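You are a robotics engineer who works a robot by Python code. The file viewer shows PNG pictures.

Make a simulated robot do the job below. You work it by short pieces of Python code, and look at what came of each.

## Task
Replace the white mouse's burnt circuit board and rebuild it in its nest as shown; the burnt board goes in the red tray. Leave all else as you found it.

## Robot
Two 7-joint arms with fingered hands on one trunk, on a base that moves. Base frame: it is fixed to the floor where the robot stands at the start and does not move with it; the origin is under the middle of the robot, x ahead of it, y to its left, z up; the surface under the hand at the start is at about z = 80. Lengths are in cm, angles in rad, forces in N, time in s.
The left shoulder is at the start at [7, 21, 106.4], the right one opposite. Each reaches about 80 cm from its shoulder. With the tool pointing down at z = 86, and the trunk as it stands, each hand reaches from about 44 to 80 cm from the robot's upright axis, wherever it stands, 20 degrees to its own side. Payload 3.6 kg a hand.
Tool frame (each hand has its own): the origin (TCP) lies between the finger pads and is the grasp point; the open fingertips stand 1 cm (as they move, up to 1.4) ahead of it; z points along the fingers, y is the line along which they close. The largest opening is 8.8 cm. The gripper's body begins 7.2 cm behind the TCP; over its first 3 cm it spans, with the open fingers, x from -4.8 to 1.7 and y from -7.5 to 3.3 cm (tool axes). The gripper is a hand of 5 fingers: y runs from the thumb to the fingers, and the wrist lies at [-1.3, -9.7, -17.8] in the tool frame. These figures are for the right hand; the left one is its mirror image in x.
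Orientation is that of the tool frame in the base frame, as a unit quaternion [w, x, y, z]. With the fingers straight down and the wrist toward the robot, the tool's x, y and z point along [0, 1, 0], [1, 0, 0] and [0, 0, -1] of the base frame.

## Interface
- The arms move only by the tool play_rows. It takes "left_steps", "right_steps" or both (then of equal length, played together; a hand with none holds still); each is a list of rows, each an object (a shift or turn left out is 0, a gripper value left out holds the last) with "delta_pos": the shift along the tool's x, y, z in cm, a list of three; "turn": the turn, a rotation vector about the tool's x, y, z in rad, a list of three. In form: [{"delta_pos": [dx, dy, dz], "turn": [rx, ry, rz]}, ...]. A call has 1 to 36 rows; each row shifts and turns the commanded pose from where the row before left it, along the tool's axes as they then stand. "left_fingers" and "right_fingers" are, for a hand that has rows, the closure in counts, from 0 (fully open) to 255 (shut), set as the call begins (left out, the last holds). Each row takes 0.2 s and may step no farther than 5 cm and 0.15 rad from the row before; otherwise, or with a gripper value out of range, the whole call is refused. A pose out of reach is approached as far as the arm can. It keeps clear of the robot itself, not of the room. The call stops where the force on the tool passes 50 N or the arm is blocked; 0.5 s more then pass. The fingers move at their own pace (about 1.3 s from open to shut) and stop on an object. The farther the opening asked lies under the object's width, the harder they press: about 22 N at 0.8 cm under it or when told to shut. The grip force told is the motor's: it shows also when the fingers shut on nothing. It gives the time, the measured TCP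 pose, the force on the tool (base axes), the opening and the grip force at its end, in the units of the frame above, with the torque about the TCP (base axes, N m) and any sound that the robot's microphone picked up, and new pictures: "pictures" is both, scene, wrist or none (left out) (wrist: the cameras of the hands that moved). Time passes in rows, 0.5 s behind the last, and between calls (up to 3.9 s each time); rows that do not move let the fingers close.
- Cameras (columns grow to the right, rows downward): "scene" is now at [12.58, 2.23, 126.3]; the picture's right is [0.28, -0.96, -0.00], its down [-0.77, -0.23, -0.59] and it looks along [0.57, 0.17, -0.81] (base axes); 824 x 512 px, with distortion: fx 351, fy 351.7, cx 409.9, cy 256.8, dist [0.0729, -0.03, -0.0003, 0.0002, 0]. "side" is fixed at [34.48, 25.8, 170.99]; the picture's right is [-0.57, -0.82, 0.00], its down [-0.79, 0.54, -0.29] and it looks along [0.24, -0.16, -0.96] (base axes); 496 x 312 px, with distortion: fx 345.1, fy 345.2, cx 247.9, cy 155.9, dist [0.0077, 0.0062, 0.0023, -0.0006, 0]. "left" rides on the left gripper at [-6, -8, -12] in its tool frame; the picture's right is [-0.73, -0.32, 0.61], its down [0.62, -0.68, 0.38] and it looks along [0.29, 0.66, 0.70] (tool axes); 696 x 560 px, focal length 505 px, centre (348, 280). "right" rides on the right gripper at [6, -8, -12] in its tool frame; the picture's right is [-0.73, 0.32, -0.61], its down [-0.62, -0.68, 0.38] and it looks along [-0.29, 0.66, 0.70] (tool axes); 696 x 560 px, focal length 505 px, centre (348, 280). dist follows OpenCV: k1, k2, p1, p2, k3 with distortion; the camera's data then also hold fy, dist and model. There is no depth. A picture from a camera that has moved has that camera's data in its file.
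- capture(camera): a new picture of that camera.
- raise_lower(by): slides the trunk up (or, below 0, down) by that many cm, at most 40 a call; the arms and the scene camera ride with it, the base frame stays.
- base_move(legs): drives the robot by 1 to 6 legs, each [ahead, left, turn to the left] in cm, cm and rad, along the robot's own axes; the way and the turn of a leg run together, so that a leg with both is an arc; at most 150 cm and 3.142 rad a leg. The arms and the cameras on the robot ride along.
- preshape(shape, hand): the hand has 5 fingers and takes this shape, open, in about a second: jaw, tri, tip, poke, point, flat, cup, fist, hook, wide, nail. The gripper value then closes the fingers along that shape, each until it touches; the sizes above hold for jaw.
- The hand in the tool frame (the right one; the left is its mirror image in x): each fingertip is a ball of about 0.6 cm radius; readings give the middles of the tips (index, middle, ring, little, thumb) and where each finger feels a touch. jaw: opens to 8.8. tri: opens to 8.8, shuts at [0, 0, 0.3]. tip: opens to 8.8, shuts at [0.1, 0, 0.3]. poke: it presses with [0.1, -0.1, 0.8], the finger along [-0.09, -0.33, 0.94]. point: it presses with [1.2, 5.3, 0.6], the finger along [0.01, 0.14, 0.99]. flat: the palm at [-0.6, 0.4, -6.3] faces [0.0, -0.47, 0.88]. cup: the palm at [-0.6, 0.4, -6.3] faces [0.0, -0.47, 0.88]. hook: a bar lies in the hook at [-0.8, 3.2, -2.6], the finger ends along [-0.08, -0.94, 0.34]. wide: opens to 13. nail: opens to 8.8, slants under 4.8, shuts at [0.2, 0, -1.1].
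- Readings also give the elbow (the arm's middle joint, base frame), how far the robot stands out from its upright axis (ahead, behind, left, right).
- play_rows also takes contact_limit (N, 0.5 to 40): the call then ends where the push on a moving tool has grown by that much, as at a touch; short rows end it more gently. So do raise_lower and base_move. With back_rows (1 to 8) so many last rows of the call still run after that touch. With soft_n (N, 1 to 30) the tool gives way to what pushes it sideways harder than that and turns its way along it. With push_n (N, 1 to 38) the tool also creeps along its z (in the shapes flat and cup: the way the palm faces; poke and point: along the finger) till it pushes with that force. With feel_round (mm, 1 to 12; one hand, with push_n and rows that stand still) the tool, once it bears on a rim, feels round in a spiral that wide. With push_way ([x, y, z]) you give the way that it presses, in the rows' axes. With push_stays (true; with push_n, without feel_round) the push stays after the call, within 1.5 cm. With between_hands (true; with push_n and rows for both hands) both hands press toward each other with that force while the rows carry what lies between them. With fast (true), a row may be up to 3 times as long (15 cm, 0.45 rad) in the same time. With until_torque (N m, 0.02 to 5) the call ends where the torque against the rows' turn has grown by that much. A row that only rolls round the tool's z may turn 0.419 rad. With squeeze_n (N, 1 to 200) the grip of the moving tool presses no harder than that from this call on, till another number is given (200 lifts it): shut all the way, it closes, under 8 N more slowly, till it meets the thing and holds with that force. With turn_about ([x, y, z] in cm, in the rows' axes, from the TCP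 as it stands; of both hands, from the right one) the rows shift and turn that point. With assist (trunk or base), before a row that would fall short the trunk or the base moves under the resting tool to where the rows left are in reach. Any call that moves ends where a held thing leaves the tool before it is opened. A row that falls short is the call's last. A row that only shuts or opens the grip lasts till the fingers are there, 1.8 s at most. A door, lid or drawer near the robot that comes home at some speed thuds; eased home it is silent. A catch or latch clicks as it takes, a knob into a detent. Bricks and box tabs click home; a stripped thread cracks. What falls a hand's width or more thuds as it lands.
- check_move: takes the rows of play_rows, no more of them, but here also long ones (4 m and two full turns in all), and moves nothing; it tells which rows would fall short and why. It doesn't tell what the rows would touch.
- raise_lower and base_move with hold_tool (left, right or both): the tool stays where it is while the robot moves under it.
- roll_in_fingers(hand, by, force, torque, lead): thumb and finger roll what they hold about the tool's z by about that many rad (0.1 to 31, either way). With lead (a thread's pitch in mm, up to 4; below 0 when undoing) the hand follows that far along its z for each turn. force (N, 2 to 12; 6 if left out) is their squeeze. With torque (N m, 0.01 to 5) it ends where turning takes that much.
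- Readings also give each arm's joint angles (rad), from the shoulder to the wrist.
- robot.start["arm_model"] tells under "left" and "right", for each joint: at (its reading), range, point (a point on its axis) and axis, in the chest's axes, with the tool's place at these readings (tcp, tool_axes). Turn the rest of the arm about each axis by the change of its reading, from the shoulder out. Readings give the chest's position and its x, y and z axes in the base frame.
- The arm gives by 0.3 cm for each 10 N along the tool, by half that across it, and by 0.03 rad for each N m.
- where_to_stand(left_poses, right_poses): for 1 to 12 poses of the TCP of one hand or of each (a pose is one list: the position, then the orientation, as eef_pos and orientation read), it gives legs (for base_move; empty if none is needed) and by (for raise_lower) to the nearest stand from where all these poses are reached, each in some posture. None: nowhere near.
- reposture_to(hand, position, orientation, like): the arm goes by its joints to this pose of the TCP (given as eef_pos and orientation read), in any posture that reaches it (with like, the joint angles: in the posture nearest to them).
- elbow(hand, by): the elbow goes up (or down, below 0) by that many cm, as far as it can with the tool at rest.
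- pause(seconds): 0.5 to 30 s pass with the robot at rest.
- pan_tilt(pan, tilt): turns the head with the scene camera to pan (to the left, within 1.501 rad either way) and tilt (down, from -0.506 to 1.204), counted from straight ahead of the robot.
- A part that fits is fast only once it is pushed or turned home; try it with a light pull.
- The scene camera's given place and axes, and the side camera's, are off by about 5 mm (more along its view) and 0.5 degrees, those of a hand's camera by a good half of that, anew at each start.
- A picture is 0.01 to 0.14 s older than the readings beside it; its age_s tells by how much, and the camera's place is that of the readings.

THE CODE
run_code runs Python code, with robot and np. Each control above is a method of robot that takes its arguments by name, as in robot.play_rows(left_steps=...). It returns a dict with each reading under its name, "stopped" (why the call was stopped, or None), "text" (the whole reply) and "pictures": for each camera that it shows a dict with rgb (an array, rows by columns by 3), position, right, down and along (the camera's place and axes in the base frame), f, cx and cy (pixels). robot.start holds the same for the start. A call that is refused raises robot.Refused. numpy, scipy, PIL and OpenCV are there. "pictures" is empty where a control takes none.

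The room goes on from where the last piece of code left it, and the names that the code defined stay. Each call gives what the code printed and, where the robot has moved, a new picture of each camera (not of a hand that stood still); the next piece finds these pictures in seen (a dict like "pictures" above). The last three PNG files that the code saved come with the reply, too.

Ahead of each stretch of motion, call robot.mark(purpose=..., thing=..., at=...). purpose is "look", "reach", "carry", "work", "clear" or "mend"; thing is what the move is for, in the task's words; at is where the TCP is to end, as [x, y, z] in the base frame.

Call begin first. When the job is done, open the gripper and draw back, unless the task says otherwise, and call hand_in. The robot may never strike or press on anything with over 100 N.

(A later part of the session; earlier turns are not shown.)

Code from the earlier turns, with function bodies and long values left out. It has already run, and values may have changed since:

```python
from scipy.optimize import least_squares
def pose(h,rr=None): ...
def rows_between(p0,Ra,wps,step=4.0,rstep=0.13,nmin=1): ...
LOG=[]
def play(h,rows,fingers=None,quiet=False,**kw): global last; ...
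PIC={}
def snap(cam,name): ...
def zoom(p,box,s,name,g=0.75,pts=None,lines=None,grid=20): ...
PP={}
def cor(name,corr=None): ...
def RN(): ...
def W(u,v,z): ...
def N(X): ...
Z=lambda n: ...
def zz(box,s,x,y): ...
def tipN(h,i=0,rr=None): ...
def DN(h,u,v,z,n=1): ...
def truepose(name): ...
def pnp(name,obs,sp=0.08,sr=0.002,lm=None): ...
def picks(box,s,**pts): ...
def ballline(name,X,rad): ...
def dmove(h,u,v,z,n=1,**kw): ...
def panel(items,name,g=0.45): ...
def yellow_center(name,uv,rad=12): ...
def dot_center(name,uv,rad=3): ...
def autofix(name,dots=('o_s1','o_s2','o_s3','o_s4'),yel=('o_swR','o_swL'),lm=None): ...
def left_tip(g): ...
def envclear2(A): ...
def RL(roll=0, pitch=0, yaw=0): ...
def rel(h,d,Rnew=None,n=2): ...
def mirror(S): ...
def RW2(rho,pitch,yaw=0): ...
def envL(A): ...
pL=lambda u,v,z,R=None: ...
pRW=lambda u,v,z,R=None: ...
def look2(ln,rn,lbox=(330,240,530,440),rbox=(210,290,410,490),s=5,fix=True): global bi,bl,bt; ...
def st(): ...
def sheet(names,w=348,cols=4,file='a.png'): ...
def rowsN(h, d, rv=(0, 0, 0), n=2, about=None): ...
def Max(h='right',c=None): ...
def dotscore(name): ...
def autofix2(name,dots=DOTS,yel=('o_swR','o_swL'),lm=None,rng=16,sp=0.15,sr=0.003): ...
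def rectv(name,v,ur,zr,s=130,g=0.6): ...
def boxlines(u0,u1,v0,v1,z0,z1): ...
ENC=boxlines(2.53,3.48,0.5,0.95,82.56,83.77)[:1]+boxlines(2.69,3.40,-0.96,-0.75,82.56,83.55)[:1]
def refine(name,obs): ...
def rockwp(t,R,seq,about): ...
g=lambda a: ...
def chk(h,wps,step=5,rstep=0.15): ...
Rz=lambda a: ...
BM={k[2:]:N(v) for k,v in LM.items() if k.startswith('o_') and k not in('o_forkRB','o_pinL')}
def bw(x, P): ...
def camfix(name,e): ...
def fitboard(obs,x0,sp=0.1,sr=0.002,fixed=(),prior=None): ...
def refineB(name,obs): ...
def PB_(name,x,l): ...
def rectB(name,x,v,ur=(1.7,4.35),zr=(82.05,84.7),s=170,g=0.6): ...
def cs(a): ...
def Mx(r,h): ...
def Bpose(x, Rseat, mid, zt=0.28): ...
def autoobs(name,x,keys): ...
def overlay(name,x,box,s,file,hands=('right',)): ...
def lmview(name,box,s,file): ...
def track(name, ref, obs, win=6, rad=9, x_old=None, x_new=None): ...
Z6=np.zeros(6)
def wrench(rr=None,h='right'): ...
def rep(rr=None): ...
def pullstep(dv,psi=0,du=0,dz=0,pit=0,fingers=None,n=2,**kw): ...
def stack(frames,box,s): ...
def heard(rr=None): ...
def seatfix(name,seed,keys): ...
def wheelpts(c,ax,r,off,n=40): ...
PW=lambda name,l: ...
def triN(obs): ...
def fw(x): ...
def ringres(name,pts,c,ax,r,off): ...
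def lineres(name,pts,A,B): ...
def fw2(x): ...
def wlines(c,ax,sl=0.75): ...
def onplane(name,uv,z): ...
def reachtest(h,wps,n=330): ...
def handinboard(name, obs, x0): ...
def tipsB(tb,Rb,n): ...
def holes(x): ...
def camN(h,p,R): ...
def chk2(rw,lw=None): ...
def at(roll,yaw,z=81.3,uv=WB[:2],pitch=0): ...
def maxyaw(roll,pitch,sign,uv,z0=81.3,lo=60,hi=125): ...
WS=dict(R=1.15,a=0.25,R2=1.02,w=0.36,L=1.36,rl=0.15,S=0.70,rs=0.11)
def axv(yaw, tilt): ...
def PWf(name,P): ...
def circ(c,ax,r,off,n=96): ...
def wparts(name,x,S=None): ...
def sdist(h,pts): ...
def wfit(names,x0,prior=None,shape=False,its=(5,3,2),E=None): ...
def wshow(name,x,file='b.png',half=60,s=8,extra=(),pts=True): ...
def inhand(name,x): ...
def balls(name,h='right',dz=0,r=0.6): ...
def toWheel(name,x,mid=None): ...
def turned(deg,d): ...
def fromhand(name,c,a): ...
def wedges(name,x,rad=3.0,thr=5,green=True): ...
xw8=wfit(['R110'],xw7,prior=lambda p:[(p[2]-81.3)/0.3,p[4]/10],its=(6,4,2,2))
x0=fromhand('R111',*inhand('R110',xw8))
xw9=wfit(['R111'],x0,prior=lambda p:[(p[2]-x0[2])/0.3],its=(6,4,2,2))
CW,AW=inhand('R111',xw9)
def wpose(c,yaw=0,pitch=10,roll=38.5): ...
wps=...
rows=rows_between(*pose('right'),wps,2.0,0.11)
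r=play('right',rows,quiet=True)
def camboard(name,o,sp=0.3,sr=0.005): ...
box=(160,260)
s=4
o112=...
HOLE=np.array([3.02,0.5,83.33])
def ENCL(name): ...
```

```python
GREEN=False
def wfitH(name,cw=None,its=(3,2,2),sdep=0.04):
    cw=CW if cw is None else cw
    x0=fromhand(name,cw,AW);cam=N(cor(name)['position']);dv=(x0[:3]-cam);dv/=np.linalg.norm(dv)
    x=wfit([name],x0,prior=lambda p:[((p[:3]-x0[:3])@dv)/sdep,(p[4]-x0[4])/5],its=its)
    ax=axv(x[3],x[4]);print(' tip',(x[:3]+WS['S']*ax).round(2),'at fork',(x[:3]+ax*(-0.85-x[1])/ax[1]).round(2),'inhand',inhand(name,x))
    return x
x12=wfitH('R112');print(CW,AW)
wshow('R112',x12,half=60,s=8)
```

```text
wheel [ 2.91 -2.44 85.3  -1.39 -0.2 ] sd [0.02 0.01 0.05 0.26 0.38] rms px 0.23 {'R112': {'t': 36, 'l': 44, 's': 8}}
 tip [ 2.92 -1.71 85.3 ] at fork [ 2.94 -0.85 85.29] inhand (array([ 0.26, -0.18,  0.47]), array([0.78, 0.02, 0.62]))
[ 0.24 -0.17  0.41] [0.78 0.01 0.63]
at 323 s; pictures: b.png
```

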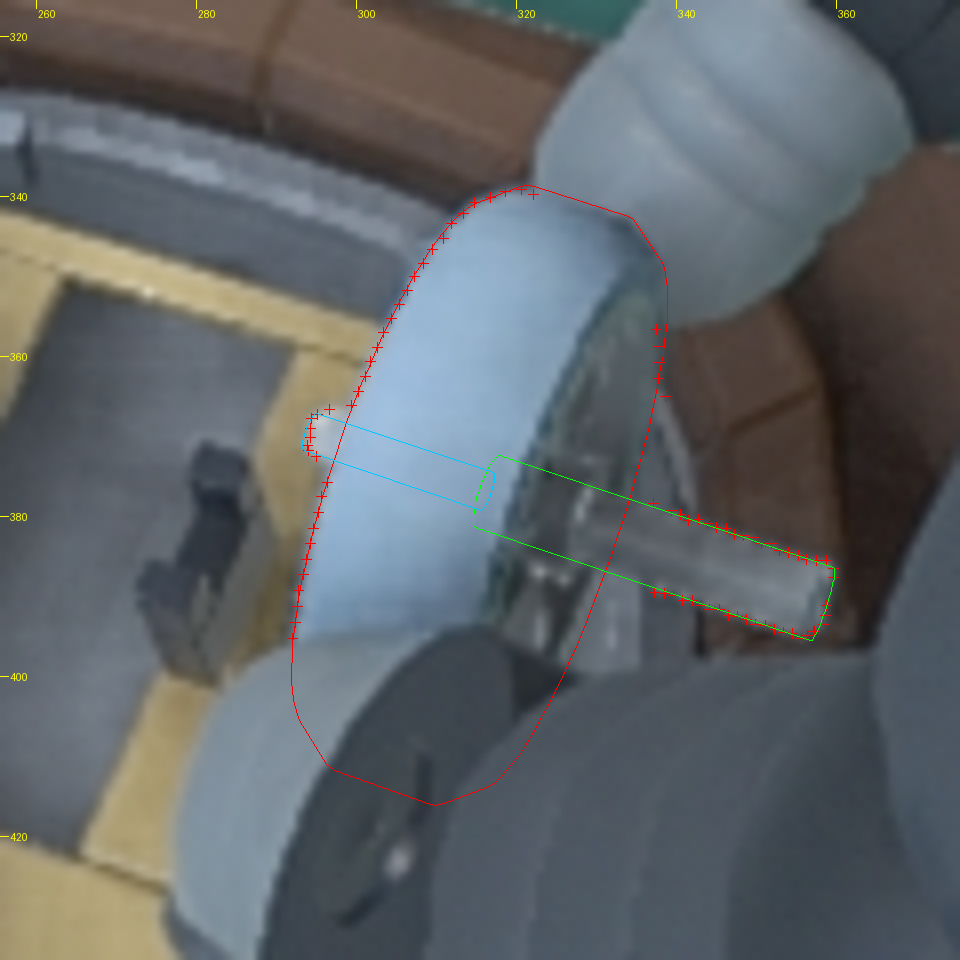

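```python
RLE=RL(35,-10,-5)
def wmove(x,target,n=3,yaw=0,tilt=0,pitch=0):
    # rows that take the fitted wheel x to target centre, squared to the board
    return rowsN('right',np.array(target)-x[:3],(tilt-x[4],pitch,yaw-x[3]),n=n,about=x[:3])
L=rows_between(*pose('left'),[(pL(3.0,3.5,87.2,RLE),RLE,3),(pL(3.0,1.55,85.1,RLE),RLE,3)])
Rr=wmove(x12,(3.02,-0.3,85.0),n=6)
Lc=L+rows_between(pL(3.0,1.55,85.1,RLE),RLE,[(pL(3.0,1.2,84.2,RLE),RLE,1)])+Z(1)
Rc_=wmove(x12,(3.02,-0.3,85.0),n=6)+DN('right',0,0,-1.7,1)+DN('right',0,0.6,0,1)
print(len(L),len(Rr),robot.check_move(left_steps=Lc,right_steps=Rc_)['text'][:300])
```

```text
6 6 every row is in reach
left fingertips at the last pose, as now bent (base frame): [[49.1, 8.2, 84.1], [47.6, 11.6, 87.0], [47.6, 13.2, 86.8], [47.7, 14.3, 86.6], [46.5, 8.8, 83.9]]
right fingertips at the last pose, as now bent (base frame): [[49.2, 7.0, 83.0], [47.5, 3.5, 86.8], [47.0, 2.1, 86.5],
at 323 s; pictures: scene, side
```

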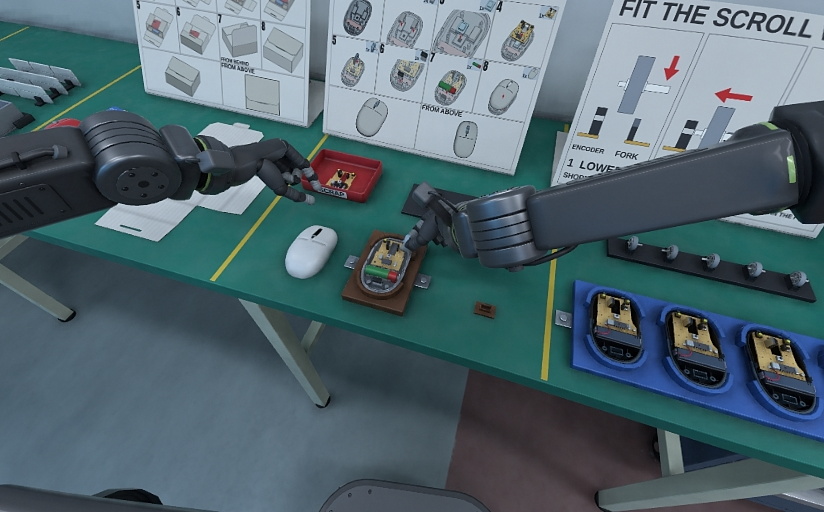

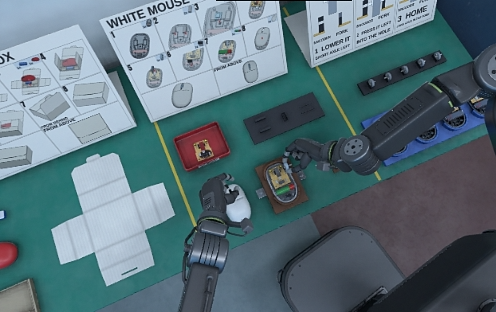

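```python
robot.mark(purpose='reach',thing='encoder of the new circuit board',at=[float(x) for x in pL(3.0,1.2,84.3,RLE)])
last=robot.preshape(shape='poke',hand='left');LOG.append(last);print(np.array(last['left_fingertips']).round(2).tolist())
L=rows_between(*pose('left'),[(pL(3.0,4.0,87.2,RLE),RLE,3),(pL(3.0,1.6,85.1,RLE),RLE,3)])
robot.mark(purpose='carry',thing='wheel',at=[float(x) for x in wpose((3.02,-0.3,83.33))[0]])
last=robot.play_rows(left_steps=L,right_steps=wmove(x12,(3.02,-0.3,85.0),n=6));LOG.append(last);rep();print(tipN('left'))
snap('right','R113');snap('left','L115');PP['R113']=PP['R112'].copy();PP['L115']=np.zeros(6)
zoom(PIC['R113'],(190,280,430,540),4,'b.png',pts=PWf('R113',list(BM.values())))
zoom(PIC['L115'],(290,290,540,540),4,'a.png',pts=PWf('L115',list(BM.values())))
```

```text
[[-0.24, 0.09, 0.26], [0.8, -0.41, -3.48], [2.09, -0.54, -4.09], [3.16, -0.83, -4.7], [-1.01, 0.12, -3.09]]
F [0.1 0.9 0. ] Mmid [ 4.1 -1.2  4. ] gap 1.89 grip 4.7 I [ 4.89 -0.37 84.46] T [ 1.86 -0.48 85.24] | touch [(0, [-0.43, 0.02, 0.04]), (4, [0.43, 0.07, -0.12])] | L [ 0.1 -0.3 -0.1] [] None
[ 2.99  1.43 85.  ]
at 326 s; pictures: scene, right, left, side, b.png, a.png
```

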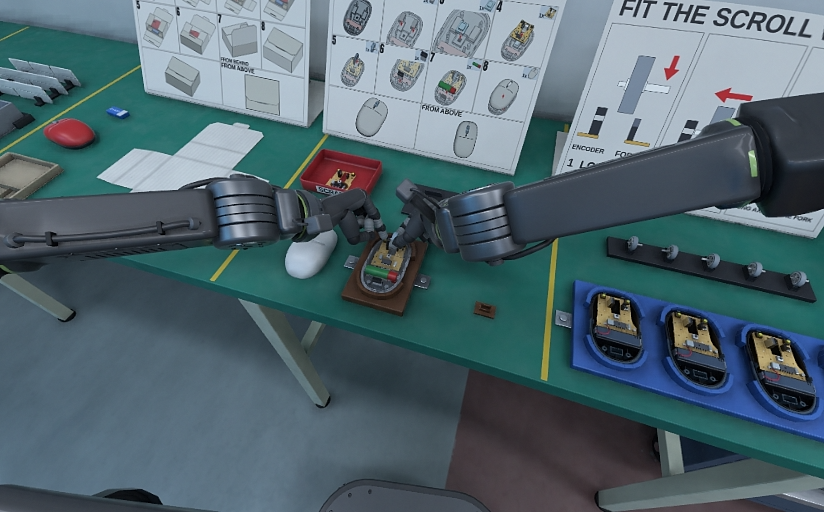

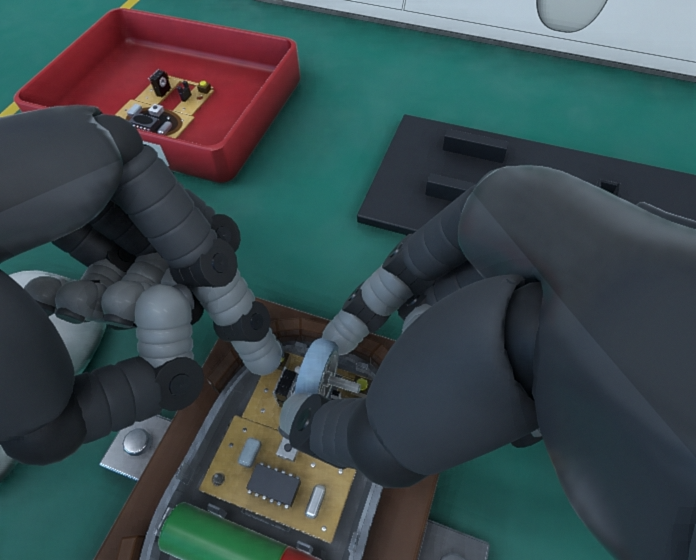

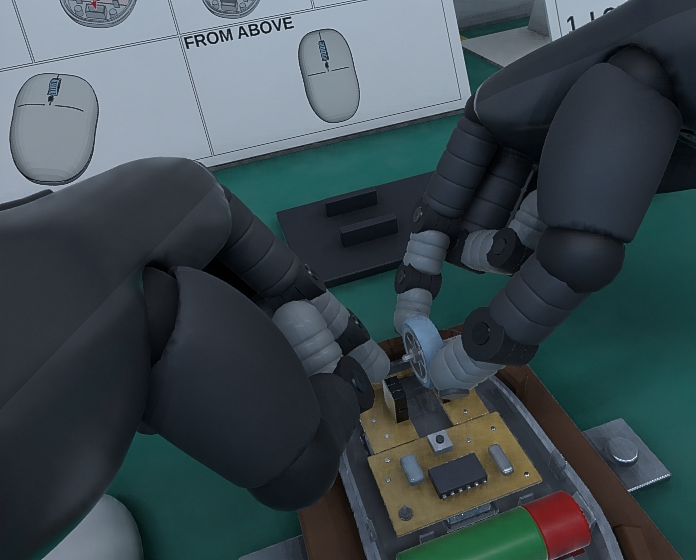

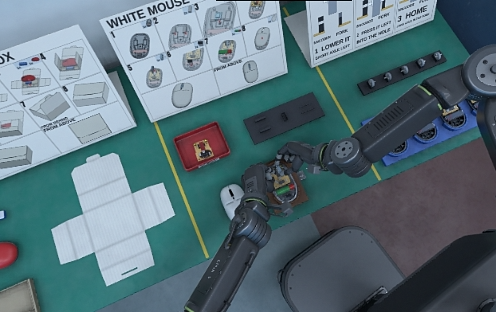

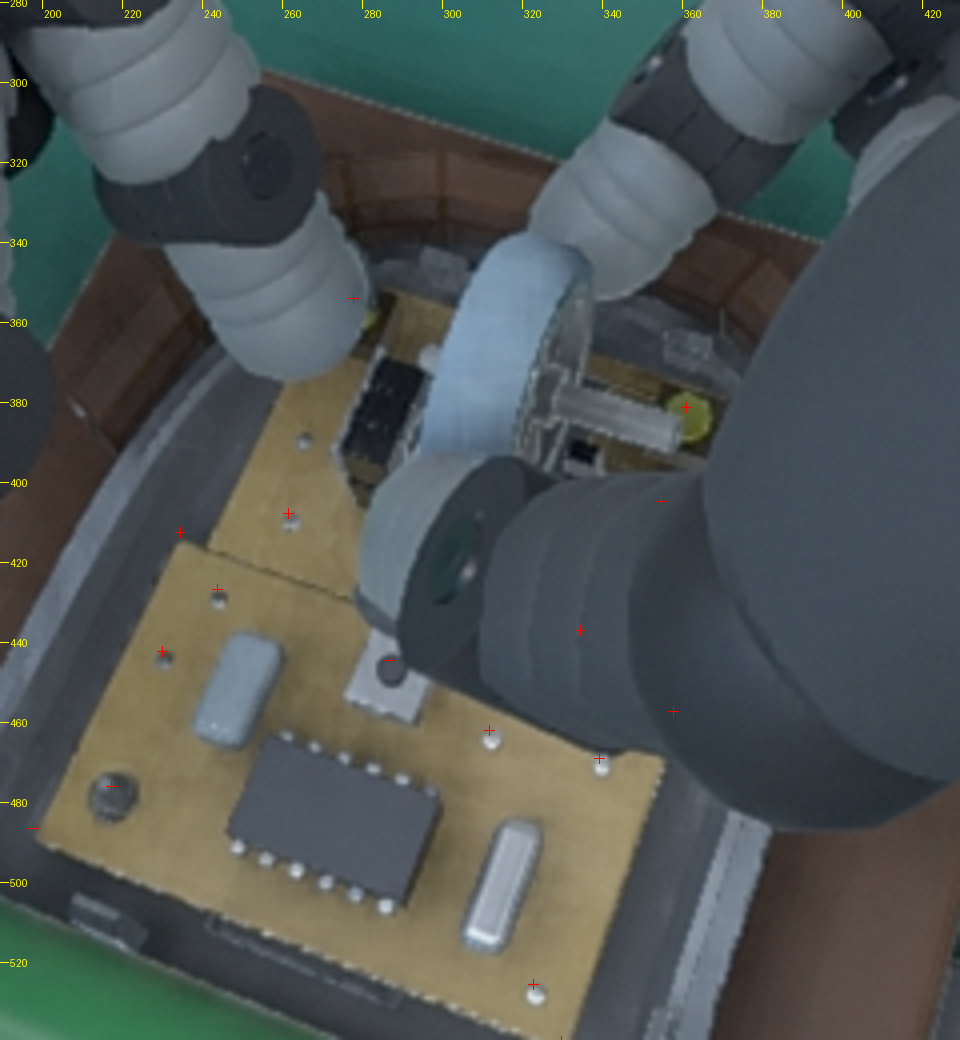

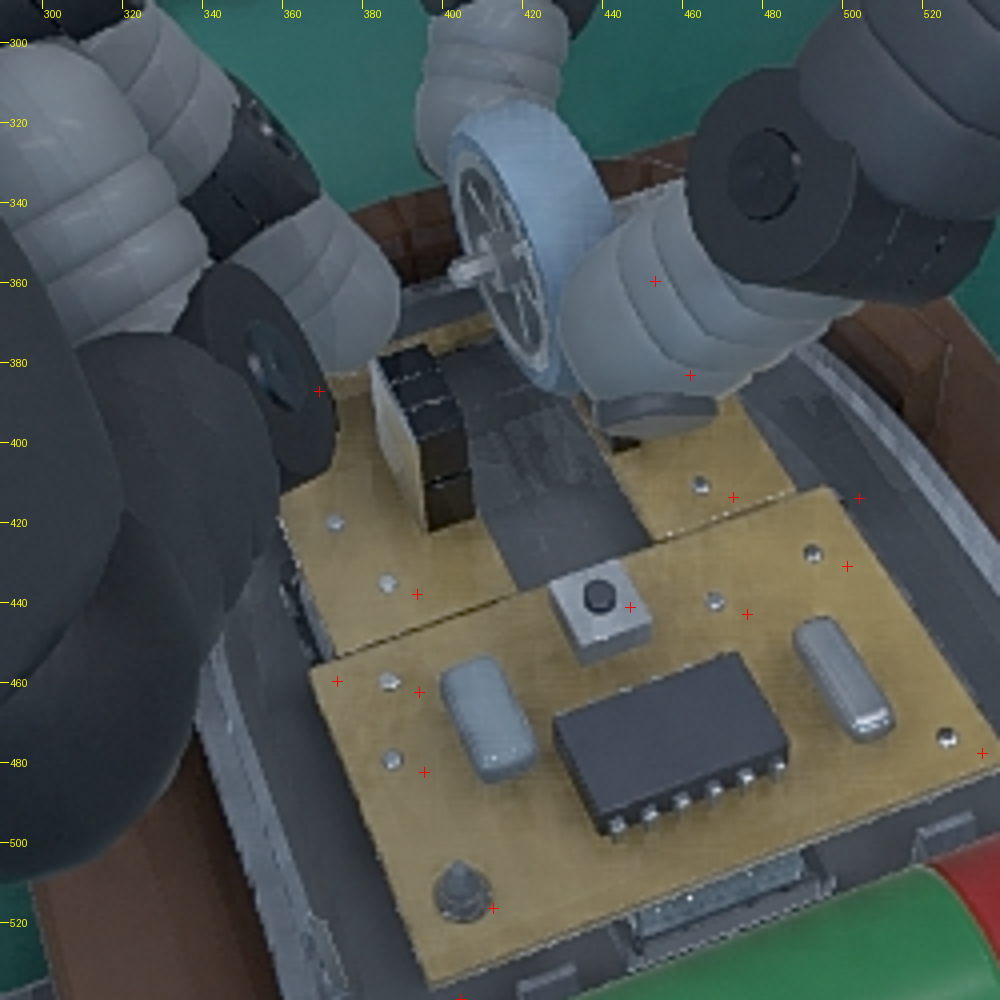

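```python
BM['l0']=onplane('R112',zz((160,260),4,238,458),82.61);print(BM['l0'])
o113=picks((190,280),4,swR=(689,416),l0=(304,441),l1=(290,521),l2=(219,599),l3=(164,659),dpi=(391,670),s2=(491,740),s4=(601,767),s3=(535,994),stL=(181,540),RL=(35,838))
o115=picks((290,290),4,l0=(335,522),l1=(387,583),l2=(389,681),l3=(392,759),dpi=(599,594),s1=(701,485),s2=(715,601),s4=(812,553),s3=(947,737),stL=(308,669),stR=(829,486),RL=(431,984))
camboard('R113',o113);camboard('L115',o115)
x13=wfitH('R113')
print('tri tip',triN({'R113':zz((190,280),4,420,357),'L115':zz((290,290),4,452,273)}))
t,R=truepose('L115');print('left tip',N(t+R@PIC['L115']['left_tips'][0]))
H=wparts('L115',x13)
zoom(PIC['L115'],(350,300,470,430),8,'a.png',lines=[h.points[np.r_[h.vertices,h.vertices[0]]] for h in H.values()]+ENCL('L115')+balls('L115','left')[:1])
H=wparts('R113',x13)
zoom(PIC['R113'],(230,320,370,420),7,'b.png',lines=[h.points[np.r_[h.vertices,h.vertices[0]]] for h in H.values()]+ENCL('R113')+[ballline('R113',t+R@PIC['L115']['left_tips'][0],0.6)])
```

```text
[ 2.88  1.59 82.61]
R113 [ 0.07  0.01 -0.03] [ 0.2  -0.15 -0.18] {'swR': [-0.2, -0.2], 'l0': [0.2, 0.4], 'l1': [0.1, 0.2], 'l2': [-0.1, -0.3], 'l3': [-0.1, 0.2], 'dpi': [0.1, -0.3], 's2': [0.1, -0.1], 's4': [0.1, 0.2], 's3': [-0.1, 0.0], 'stL': [0.1, 0.1], 'RL': [-0.1, -0.2]}
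L115 [ 0.06  0.08 -0.04] [-0.   -0.65  0.  ] {'l0': [0.4, 0.1], 'l1': [0.1, 0.0], 'l2': [-0.0, -0.3], 'l3': [0.3, -0.0], 'dpi': [-0.2, 0.1], 's1': [0.1, 0.0], 's2': [-0.1, -0.0], 's4': [0.5, 0.0], 's3': [0.0, -0.0], 'stL': [-0.1, 0.2], 'stR': [-0.7, -0.2], 'RL': [-0.5, 0.0]}
wheel [ 3.12 -0.45 84.98  1.49 -0.23] sd [0.01 0.01 0.03 0.24 0.21] rms px 0.22 {'R113': {'t': 45, 'l': 46, 's': 8}}
 tip [ 3.1   0.28 84.98] at fork [ 3.13 -0.85 84.98] inhand (array([ 0.27, -0.16,  0.43]), array([ 0.78, -0.01,  0.62]))
tri tip (array([ 3.18,  0.35, 84.8 ]), array([-0.1, -0.2,  0.2,  0.1]))
left tip [ 3.1  1.4 84.8]
at 326 s; pictures: a.png, b.png
```

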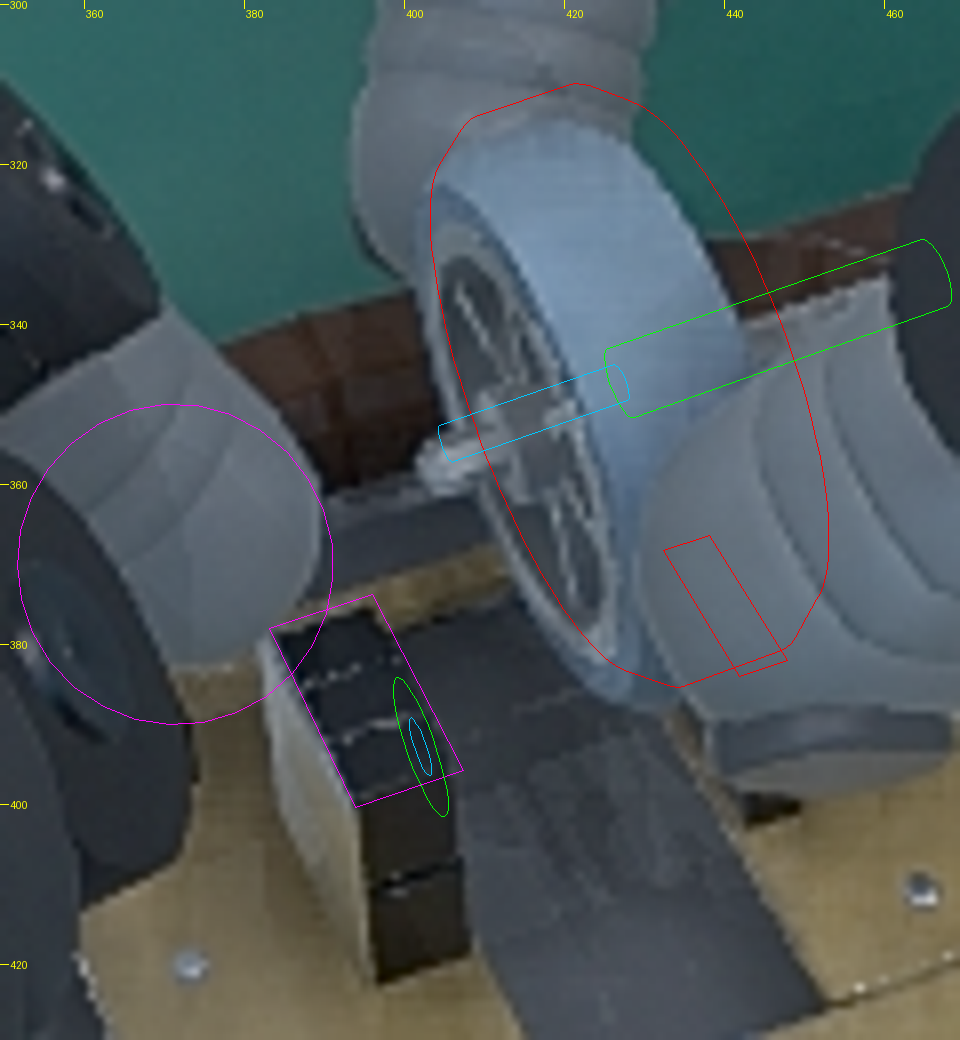

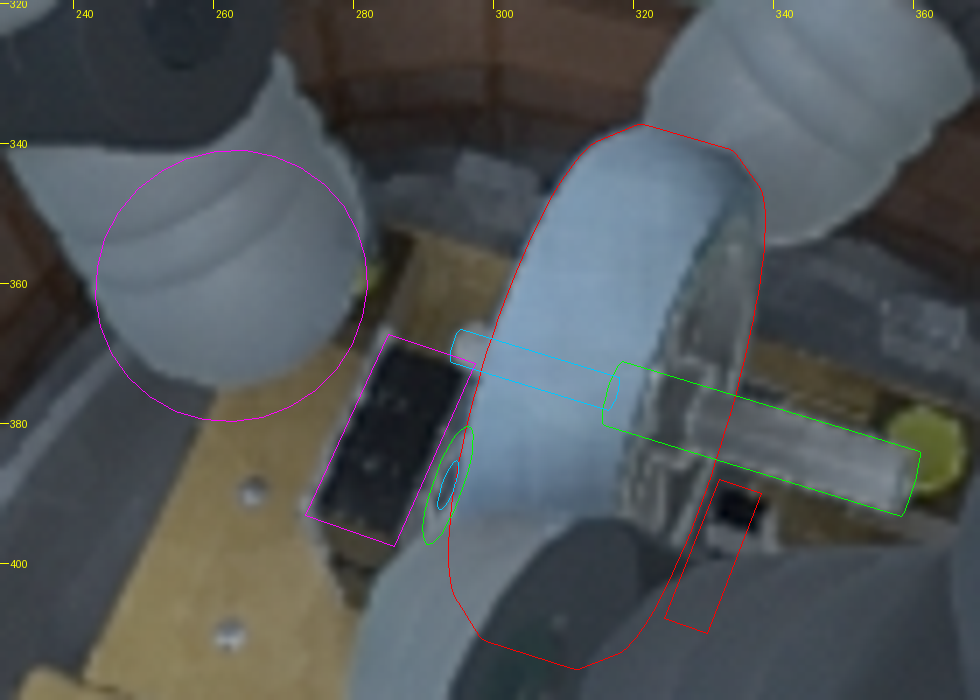

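```python
zl=lambda x,y:zz((350,300),8,x,y);zr=lambda x,y:zz((205,335),10,x,y);z3=lambda x,y:zz((230,320),7,x,y)
for k,o in {'FR':{'L115':zl(373,609),'R112':zr(412,205)},'RR':{'L115':zl(456,780),'R112':zr(305,434)},'seamF':{'L115':zl(392,656),'R112':zr(381,277)},'seamR':{'L115':zl(422,715),'R112':zr(343,357)},'botRR':{'L115':zl(474,957),'R112':zr(372,568)}}.items(): print(k,*triN(o))
for u in(2.98,3.0,3.02,3.04):
    f=lambda p:PWf('R112',[(u,p[0],p[1])])[0]-zr(391,369);print(u,least_squares(f,[0.5,83.3]).x.round(3))
WS0=dict(WS)
x0=x13+np.array([0.08,0.04,-0.18,0,0])
x13=wfit(['R113','L115'],x0,shape=True,its=(3,2,2));print(WS)
ax=axv(x13[3],x13[4]);print('tip',x13[:3]+WS['S']*ax,inhand('R113',x13))
wshow('L115',x13,'a.png',half=50,s=9);wshow('R113',x13,'b.png',half=55,s=8)
```

```text
FR [ 3.45  0.53 83.74] [-0.4 -0.3  0.1  0.5]
RR [ 2.58  0.53 83.69] [-0.5 -0.4  0.2  0.6]
seamF [ 3.19  0.53 83.72] [ 0.  0. -0. -0.]
seamR [ 2.88  0.53 83.71] [-0. -0.  0.  0.]
botRR [ 2.53  0.52 82.57] [-0.4 -0.4  0.1  0.6]
2.98 [ 0.46 83.45]
3.0 [ 0.48 83.39]
3.02 [ 0.5  83.33]
3.04 [ 0.53 83.27]
wheel [ 3.21 -0.4  84.74  1.18 -1.07] sd [0.   0.   0.01 0.17 0.13] rms px 0.23 {'R113': {'t': 47, 'l': 45, 's': 9}, 'L115': {'t': 63, 'l': 20, 's': 11}}
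{'R': np.float64(1.12), 'a': np.float64(0.248), 'R2': np.float64(1.067), 'w': np.float64(0.322), 'L': np.float64(1.355), 'rl': np.float64(0.147), 'S': np.float64(0.731), 'rs': np.float64(0.091)}
tip [ 3.19  0.33 84.73] (array([ 0.18, -0.03,  0.63]), array([0.77, 0.  , 0.63]))
at 326 s; pictures: a.png, b.png
```

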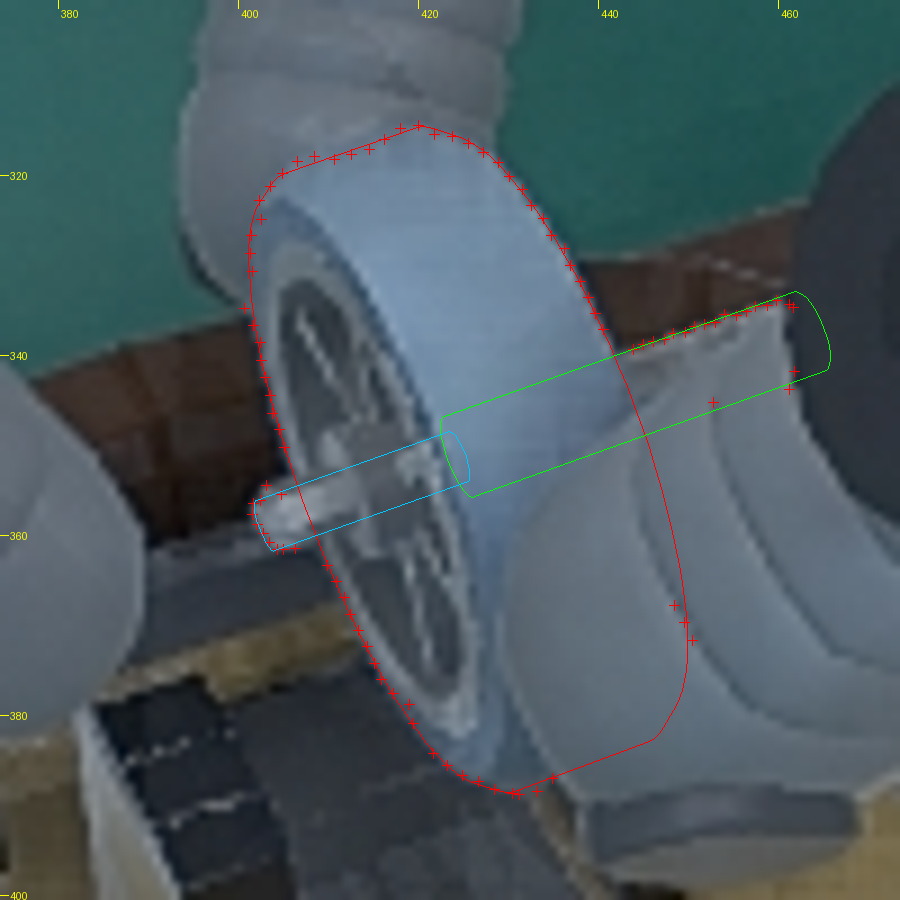

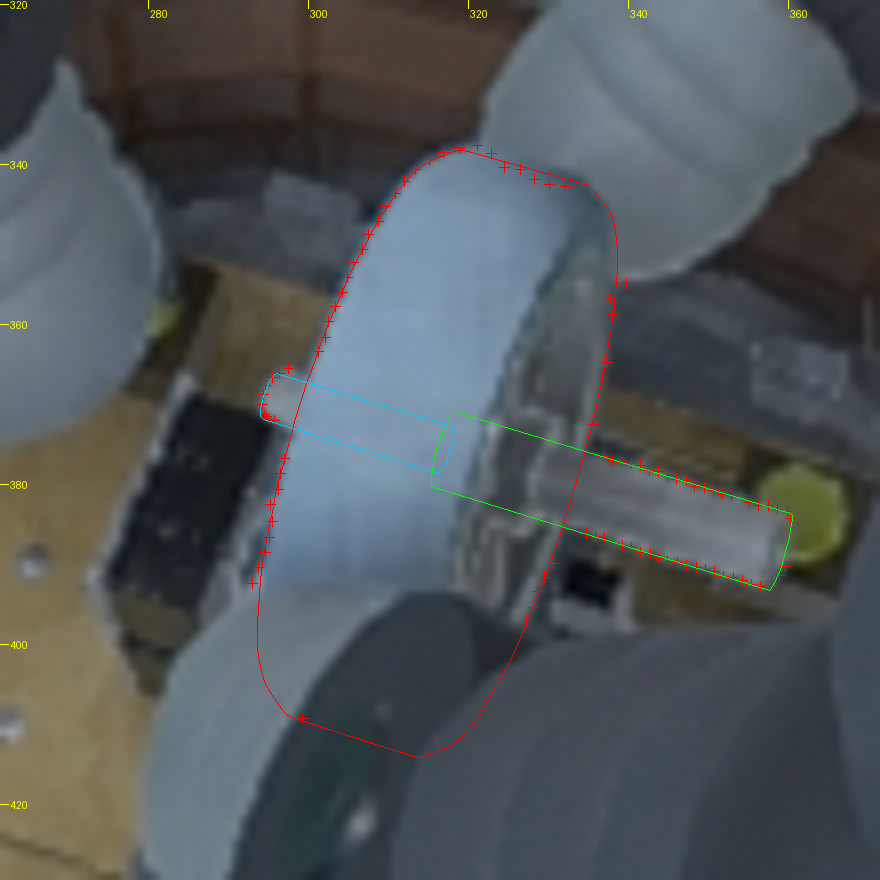

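```python
HOLE=np.array([3.035,0.525,83.30])
def boxof(name,x,half):
    uv=PWf(name,[x[:3]])[0];return (int(uv[0])-half,int(uv[1])-half)
bl=boxof('L115',x13,50);br=boxof('R113',x13,55)
def sphere(obs,c0,r0=0.6,sr=0.05):
    def f(p):
        r=[]
        for n,pts in obs.items():
            Rc,pos=camfix(n,PP[n]);P=PIC[n]
            for uv in pts:
                d=Rc.T@np.array([(uv[0]-P['cx'])/P['f'],(uv[1]-P['cy'])/P['f'],1]);d/=np.linalg.norm(d);v=W(*p[:3])-pos
                r.append((np.linalg.norm(v-(v@d)*d)-p[3])/0.02)
        return np.r_[r,(p[3]-r0)/sr]
    s=least_squares(f,np.r_[c0,r0]);print(s.x.round(2),(s.fun*0.02).round(2));return s.x
si=sphere({'L115':[zz(bl,9,*p) for p in[(180,190),(186,240),(212,287),(243,313)]],'R113':[zz(br,8,*p) for p in[(620,280),(690,257),(740,212),(481,135)]]},(4.7,-0.4,84.5))
st=sphere({'L115':[zz(bl,9,*p) for p in[(500,650),(515,555),(512,720),(578,810),(620,865),(700,885)]],'R113':[zz(br,8,*p) for p in[(130,850),(160,720),(230,620),(380,590)]]},(1.7,-0.4,85.2),0.7,0.1)
sl=sphere({'L115':[zl(*p) for p in[(322,510),(305,580),(260,640),(200,662)]],'R113':[z3(*p) for p in[(230,385),(160,362),(300,360),(350,300),(110,310)]]},(3.1,1.4,84.9))
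print('wheel',x13)
```

```text
[ 4.72 -0.54 84.61  0.56] [-0.01  0.    0.01  0.   -0.   -0.01  0.01  0.   -0.02]
[ 1.67 -0.68 85.28  0.75] [ 0.    0.01  0.01 -0.03  0.03 -0.01  0.02 -0.03  0.01 -0.01  0.01]
[ 3.16  1.39 85.03  0.57] [ 0.01  0.    0.01 -0.    0.   -0.01 -0.01 -0.01  0.   -0.01]
wheel [ 3.21 -0.4  84.74  1.18 -1.07]
at 326 s; pictures: none, as the robot has not moved
```

```python
x13[4]=-0.7
Rr=wmove(x13,(3.035,-0.29,84.5),n=2)+DN('right',0,0,-0.7,3)
L=DN('left',-0.13,-0.2,-0.35,2)+DN('left',0,0,-0.3,3)
last=robot.play_rows(left_steps=L,right_steps=Rr,contact_limit=2);LOG.append(last);rep();print(tipN('left'))
def look2(rn,ln,rref,lref,oR,oL,x0,its=(5,3,2,2)):
    snap('right',rn);snap('left',ln);out=[]
    for n,ref,o in((rn,rref,oR),(ln,lref,oL)):
        PP[n]=PP[ref].copy();oo=track(n,ref,o,x_old=Z6,x_new=Z6,rad=12);camboard(n,oo);out.append(oo)
    x=wfit([rn,ln],x0,its=its);ax=axv(x[3],x[4])
    print(' tip-hole',(x[:3]+WS['S']*ax-HOLE).round(2),'at fork',(x[:3]+ax*(-0.85-x[1])/ax[1]).round(2),'inhand',inhand(rn,x))
    wshow(ln,x,'a.png',half=55,s=8.5,extra=ENCL(ln),pts=False);wshow(rn,x,'b.png',half=55,s=8.5,extra=ENCL(rn),pts=False)
    return x
ENC[0][:,2]=83.72;ENC[0][:,1]=[0.525,0.525,0.95,0.95,0.525];ENC[0][:,0]=[2.56,3.5,3.5,2.56,2.56]
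x14=look2('R114','L116','R113','L115',o113,o115,np.array([3.035,-0.29,83.8,0,0]))
```

```text
F [-0.4 -0.5  0.3] Mmid [-2.3  1.5 -1.1] gap 1.89 grip 5.1 I [ 4.69 -0.11 83.7 ] T [ 1.66 -0.18 84.49] | touch [(0, [-0.39, 0.09, 0.04]), (4, [0.46, 0.08, -0.14])] | L [0.2 0.6 0.2] [] None
[ 2.88  1.44 84.36]
R114 [ 0.12 -0.   -0.03] [ 0.13 -0.13  0.08] {'s4': [7.3, -9.2], 's3': [-0.7, 0.1], 'stL': [0.1, 0.5], 'RL': [-0.1, -0.0]}
L116 [0.24 0.15 0.06] [ 0.1  -0.21 -0.33] {'l1': [-0.2, -0.0], 'dpi': [-0.1, 0.1], 's3': [0.5, 0.1], 'stL': [0.4, 0.0], 'stR': [-0.1, -0.0], 'RL': [-0.1, -0.3]}
wheel [ 3.08 -0.22 83.86  0.09  0.05] sd [0.01 0.   0.01 0.24 0.17] rms px 0.37 {'R114': {'t': 43, 'l': 50, 's': 9}, 'L116': {'t': 63, 'l': 9, 's': 13}}
 tip-hole [ 0.05 -0.02  0.56] at fork [ 3.08 -0.85 83.86] inhand (array([0.14, 0.02, 0.71]), array([0.78, 0.  , 0.63]))
at 328 s; pictures: scene, right, left, side, a.png, b.png
```

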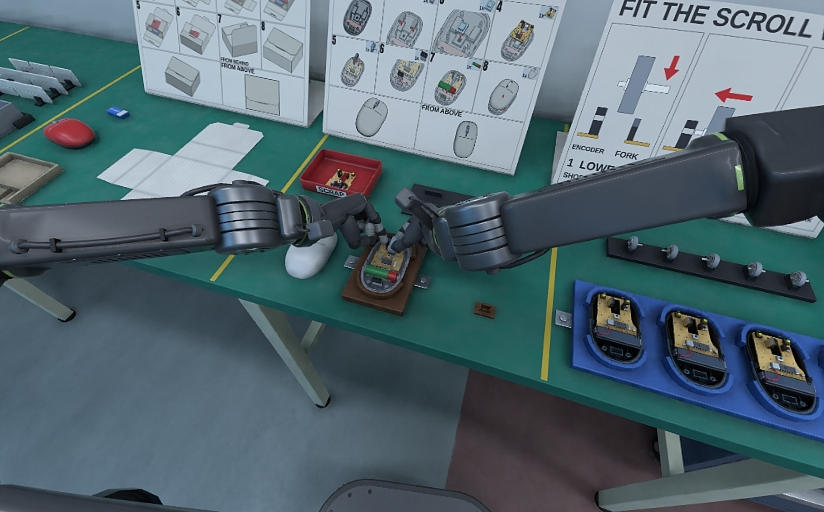

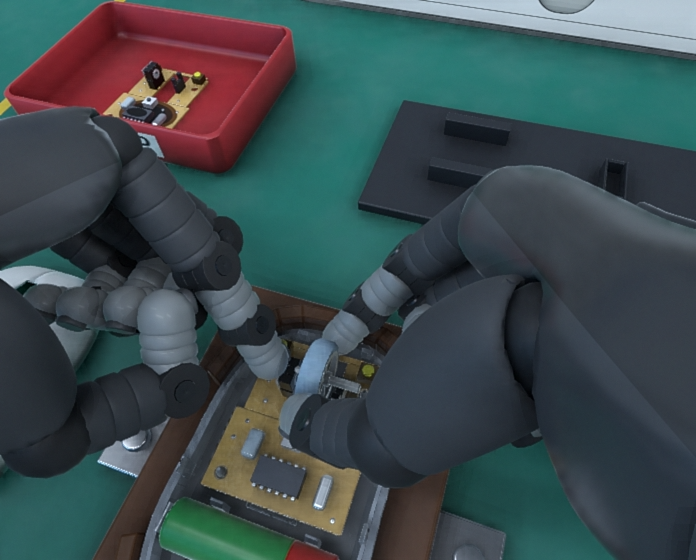

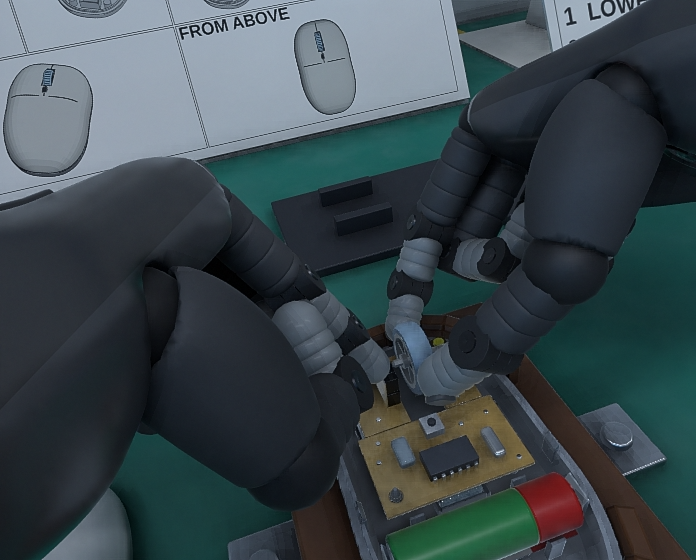

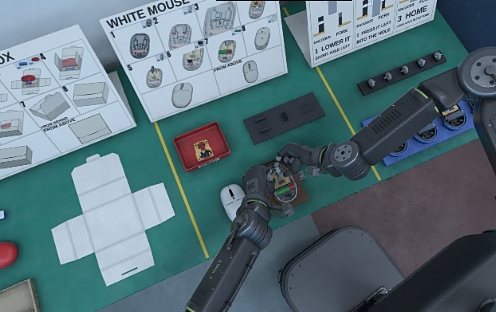

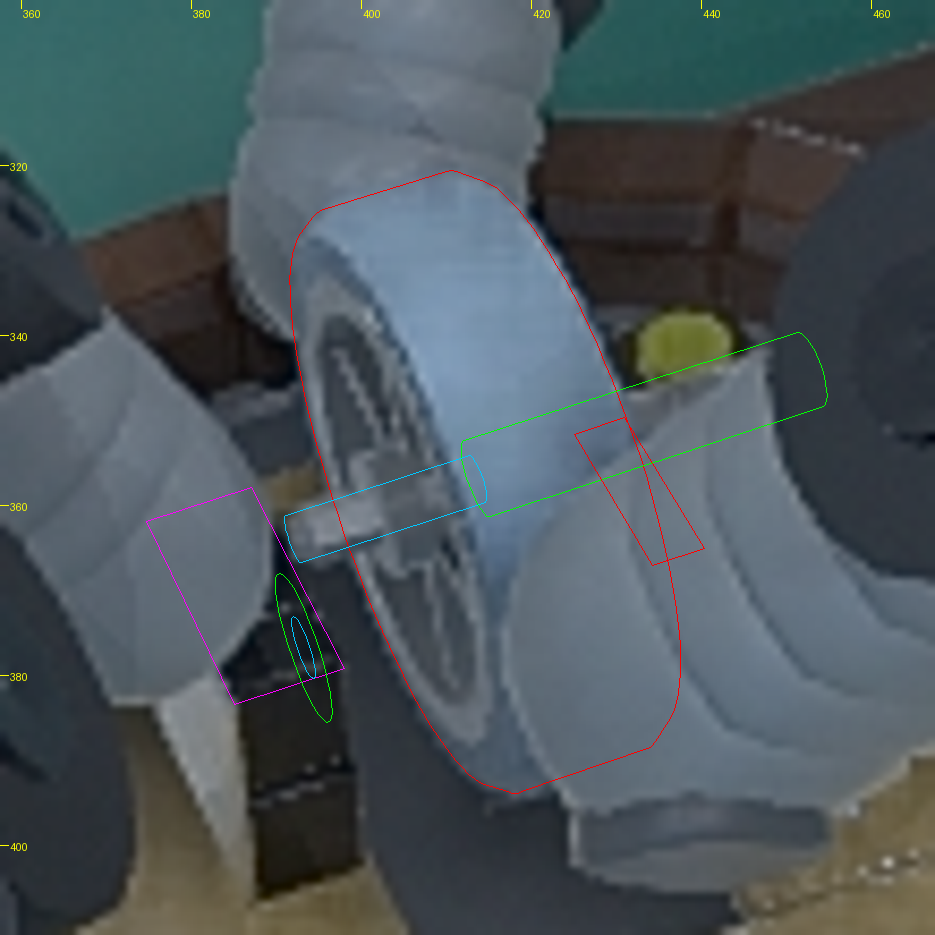

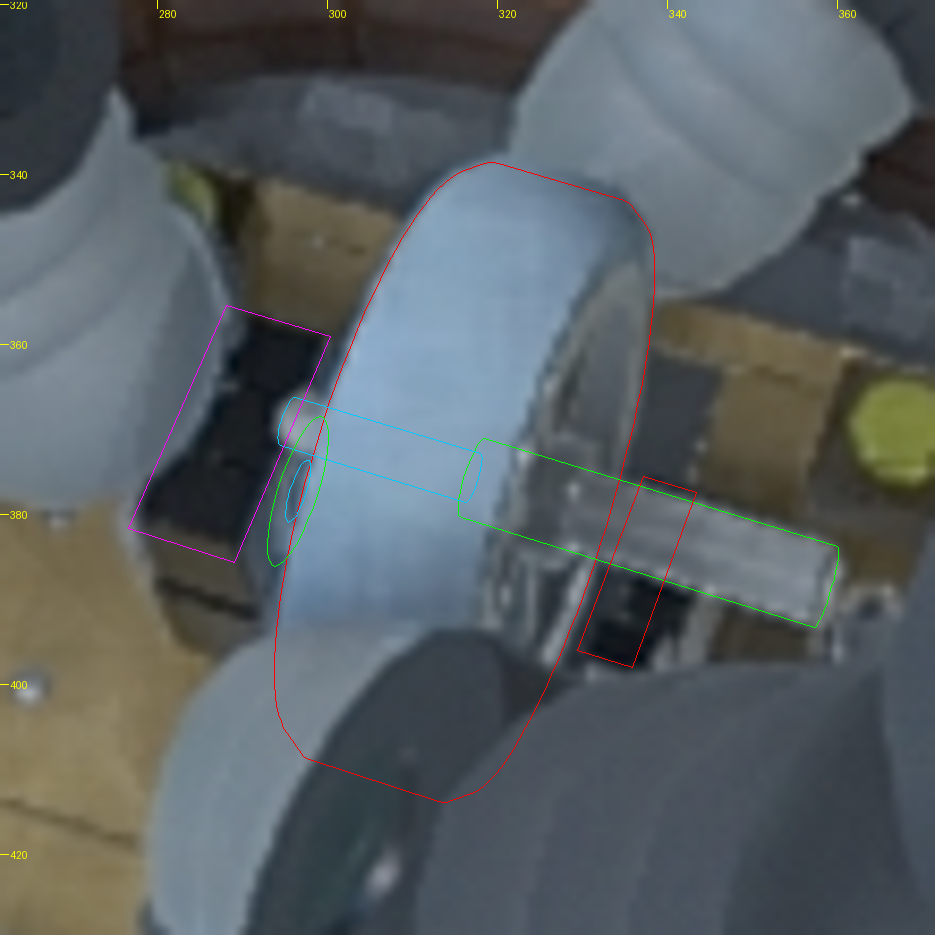

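```python
zoom(PIC['R114'],(190,330,400,545),4.6,'b.png',pts=PWf('R114',list(BM.values())))
zoom(PIC['L116'],(345,325,555,535),4.6,'a.png',pts=PWf('L116',list(BM.values())))
```

```text
at 328 s; pictures: b.png, a.png
```

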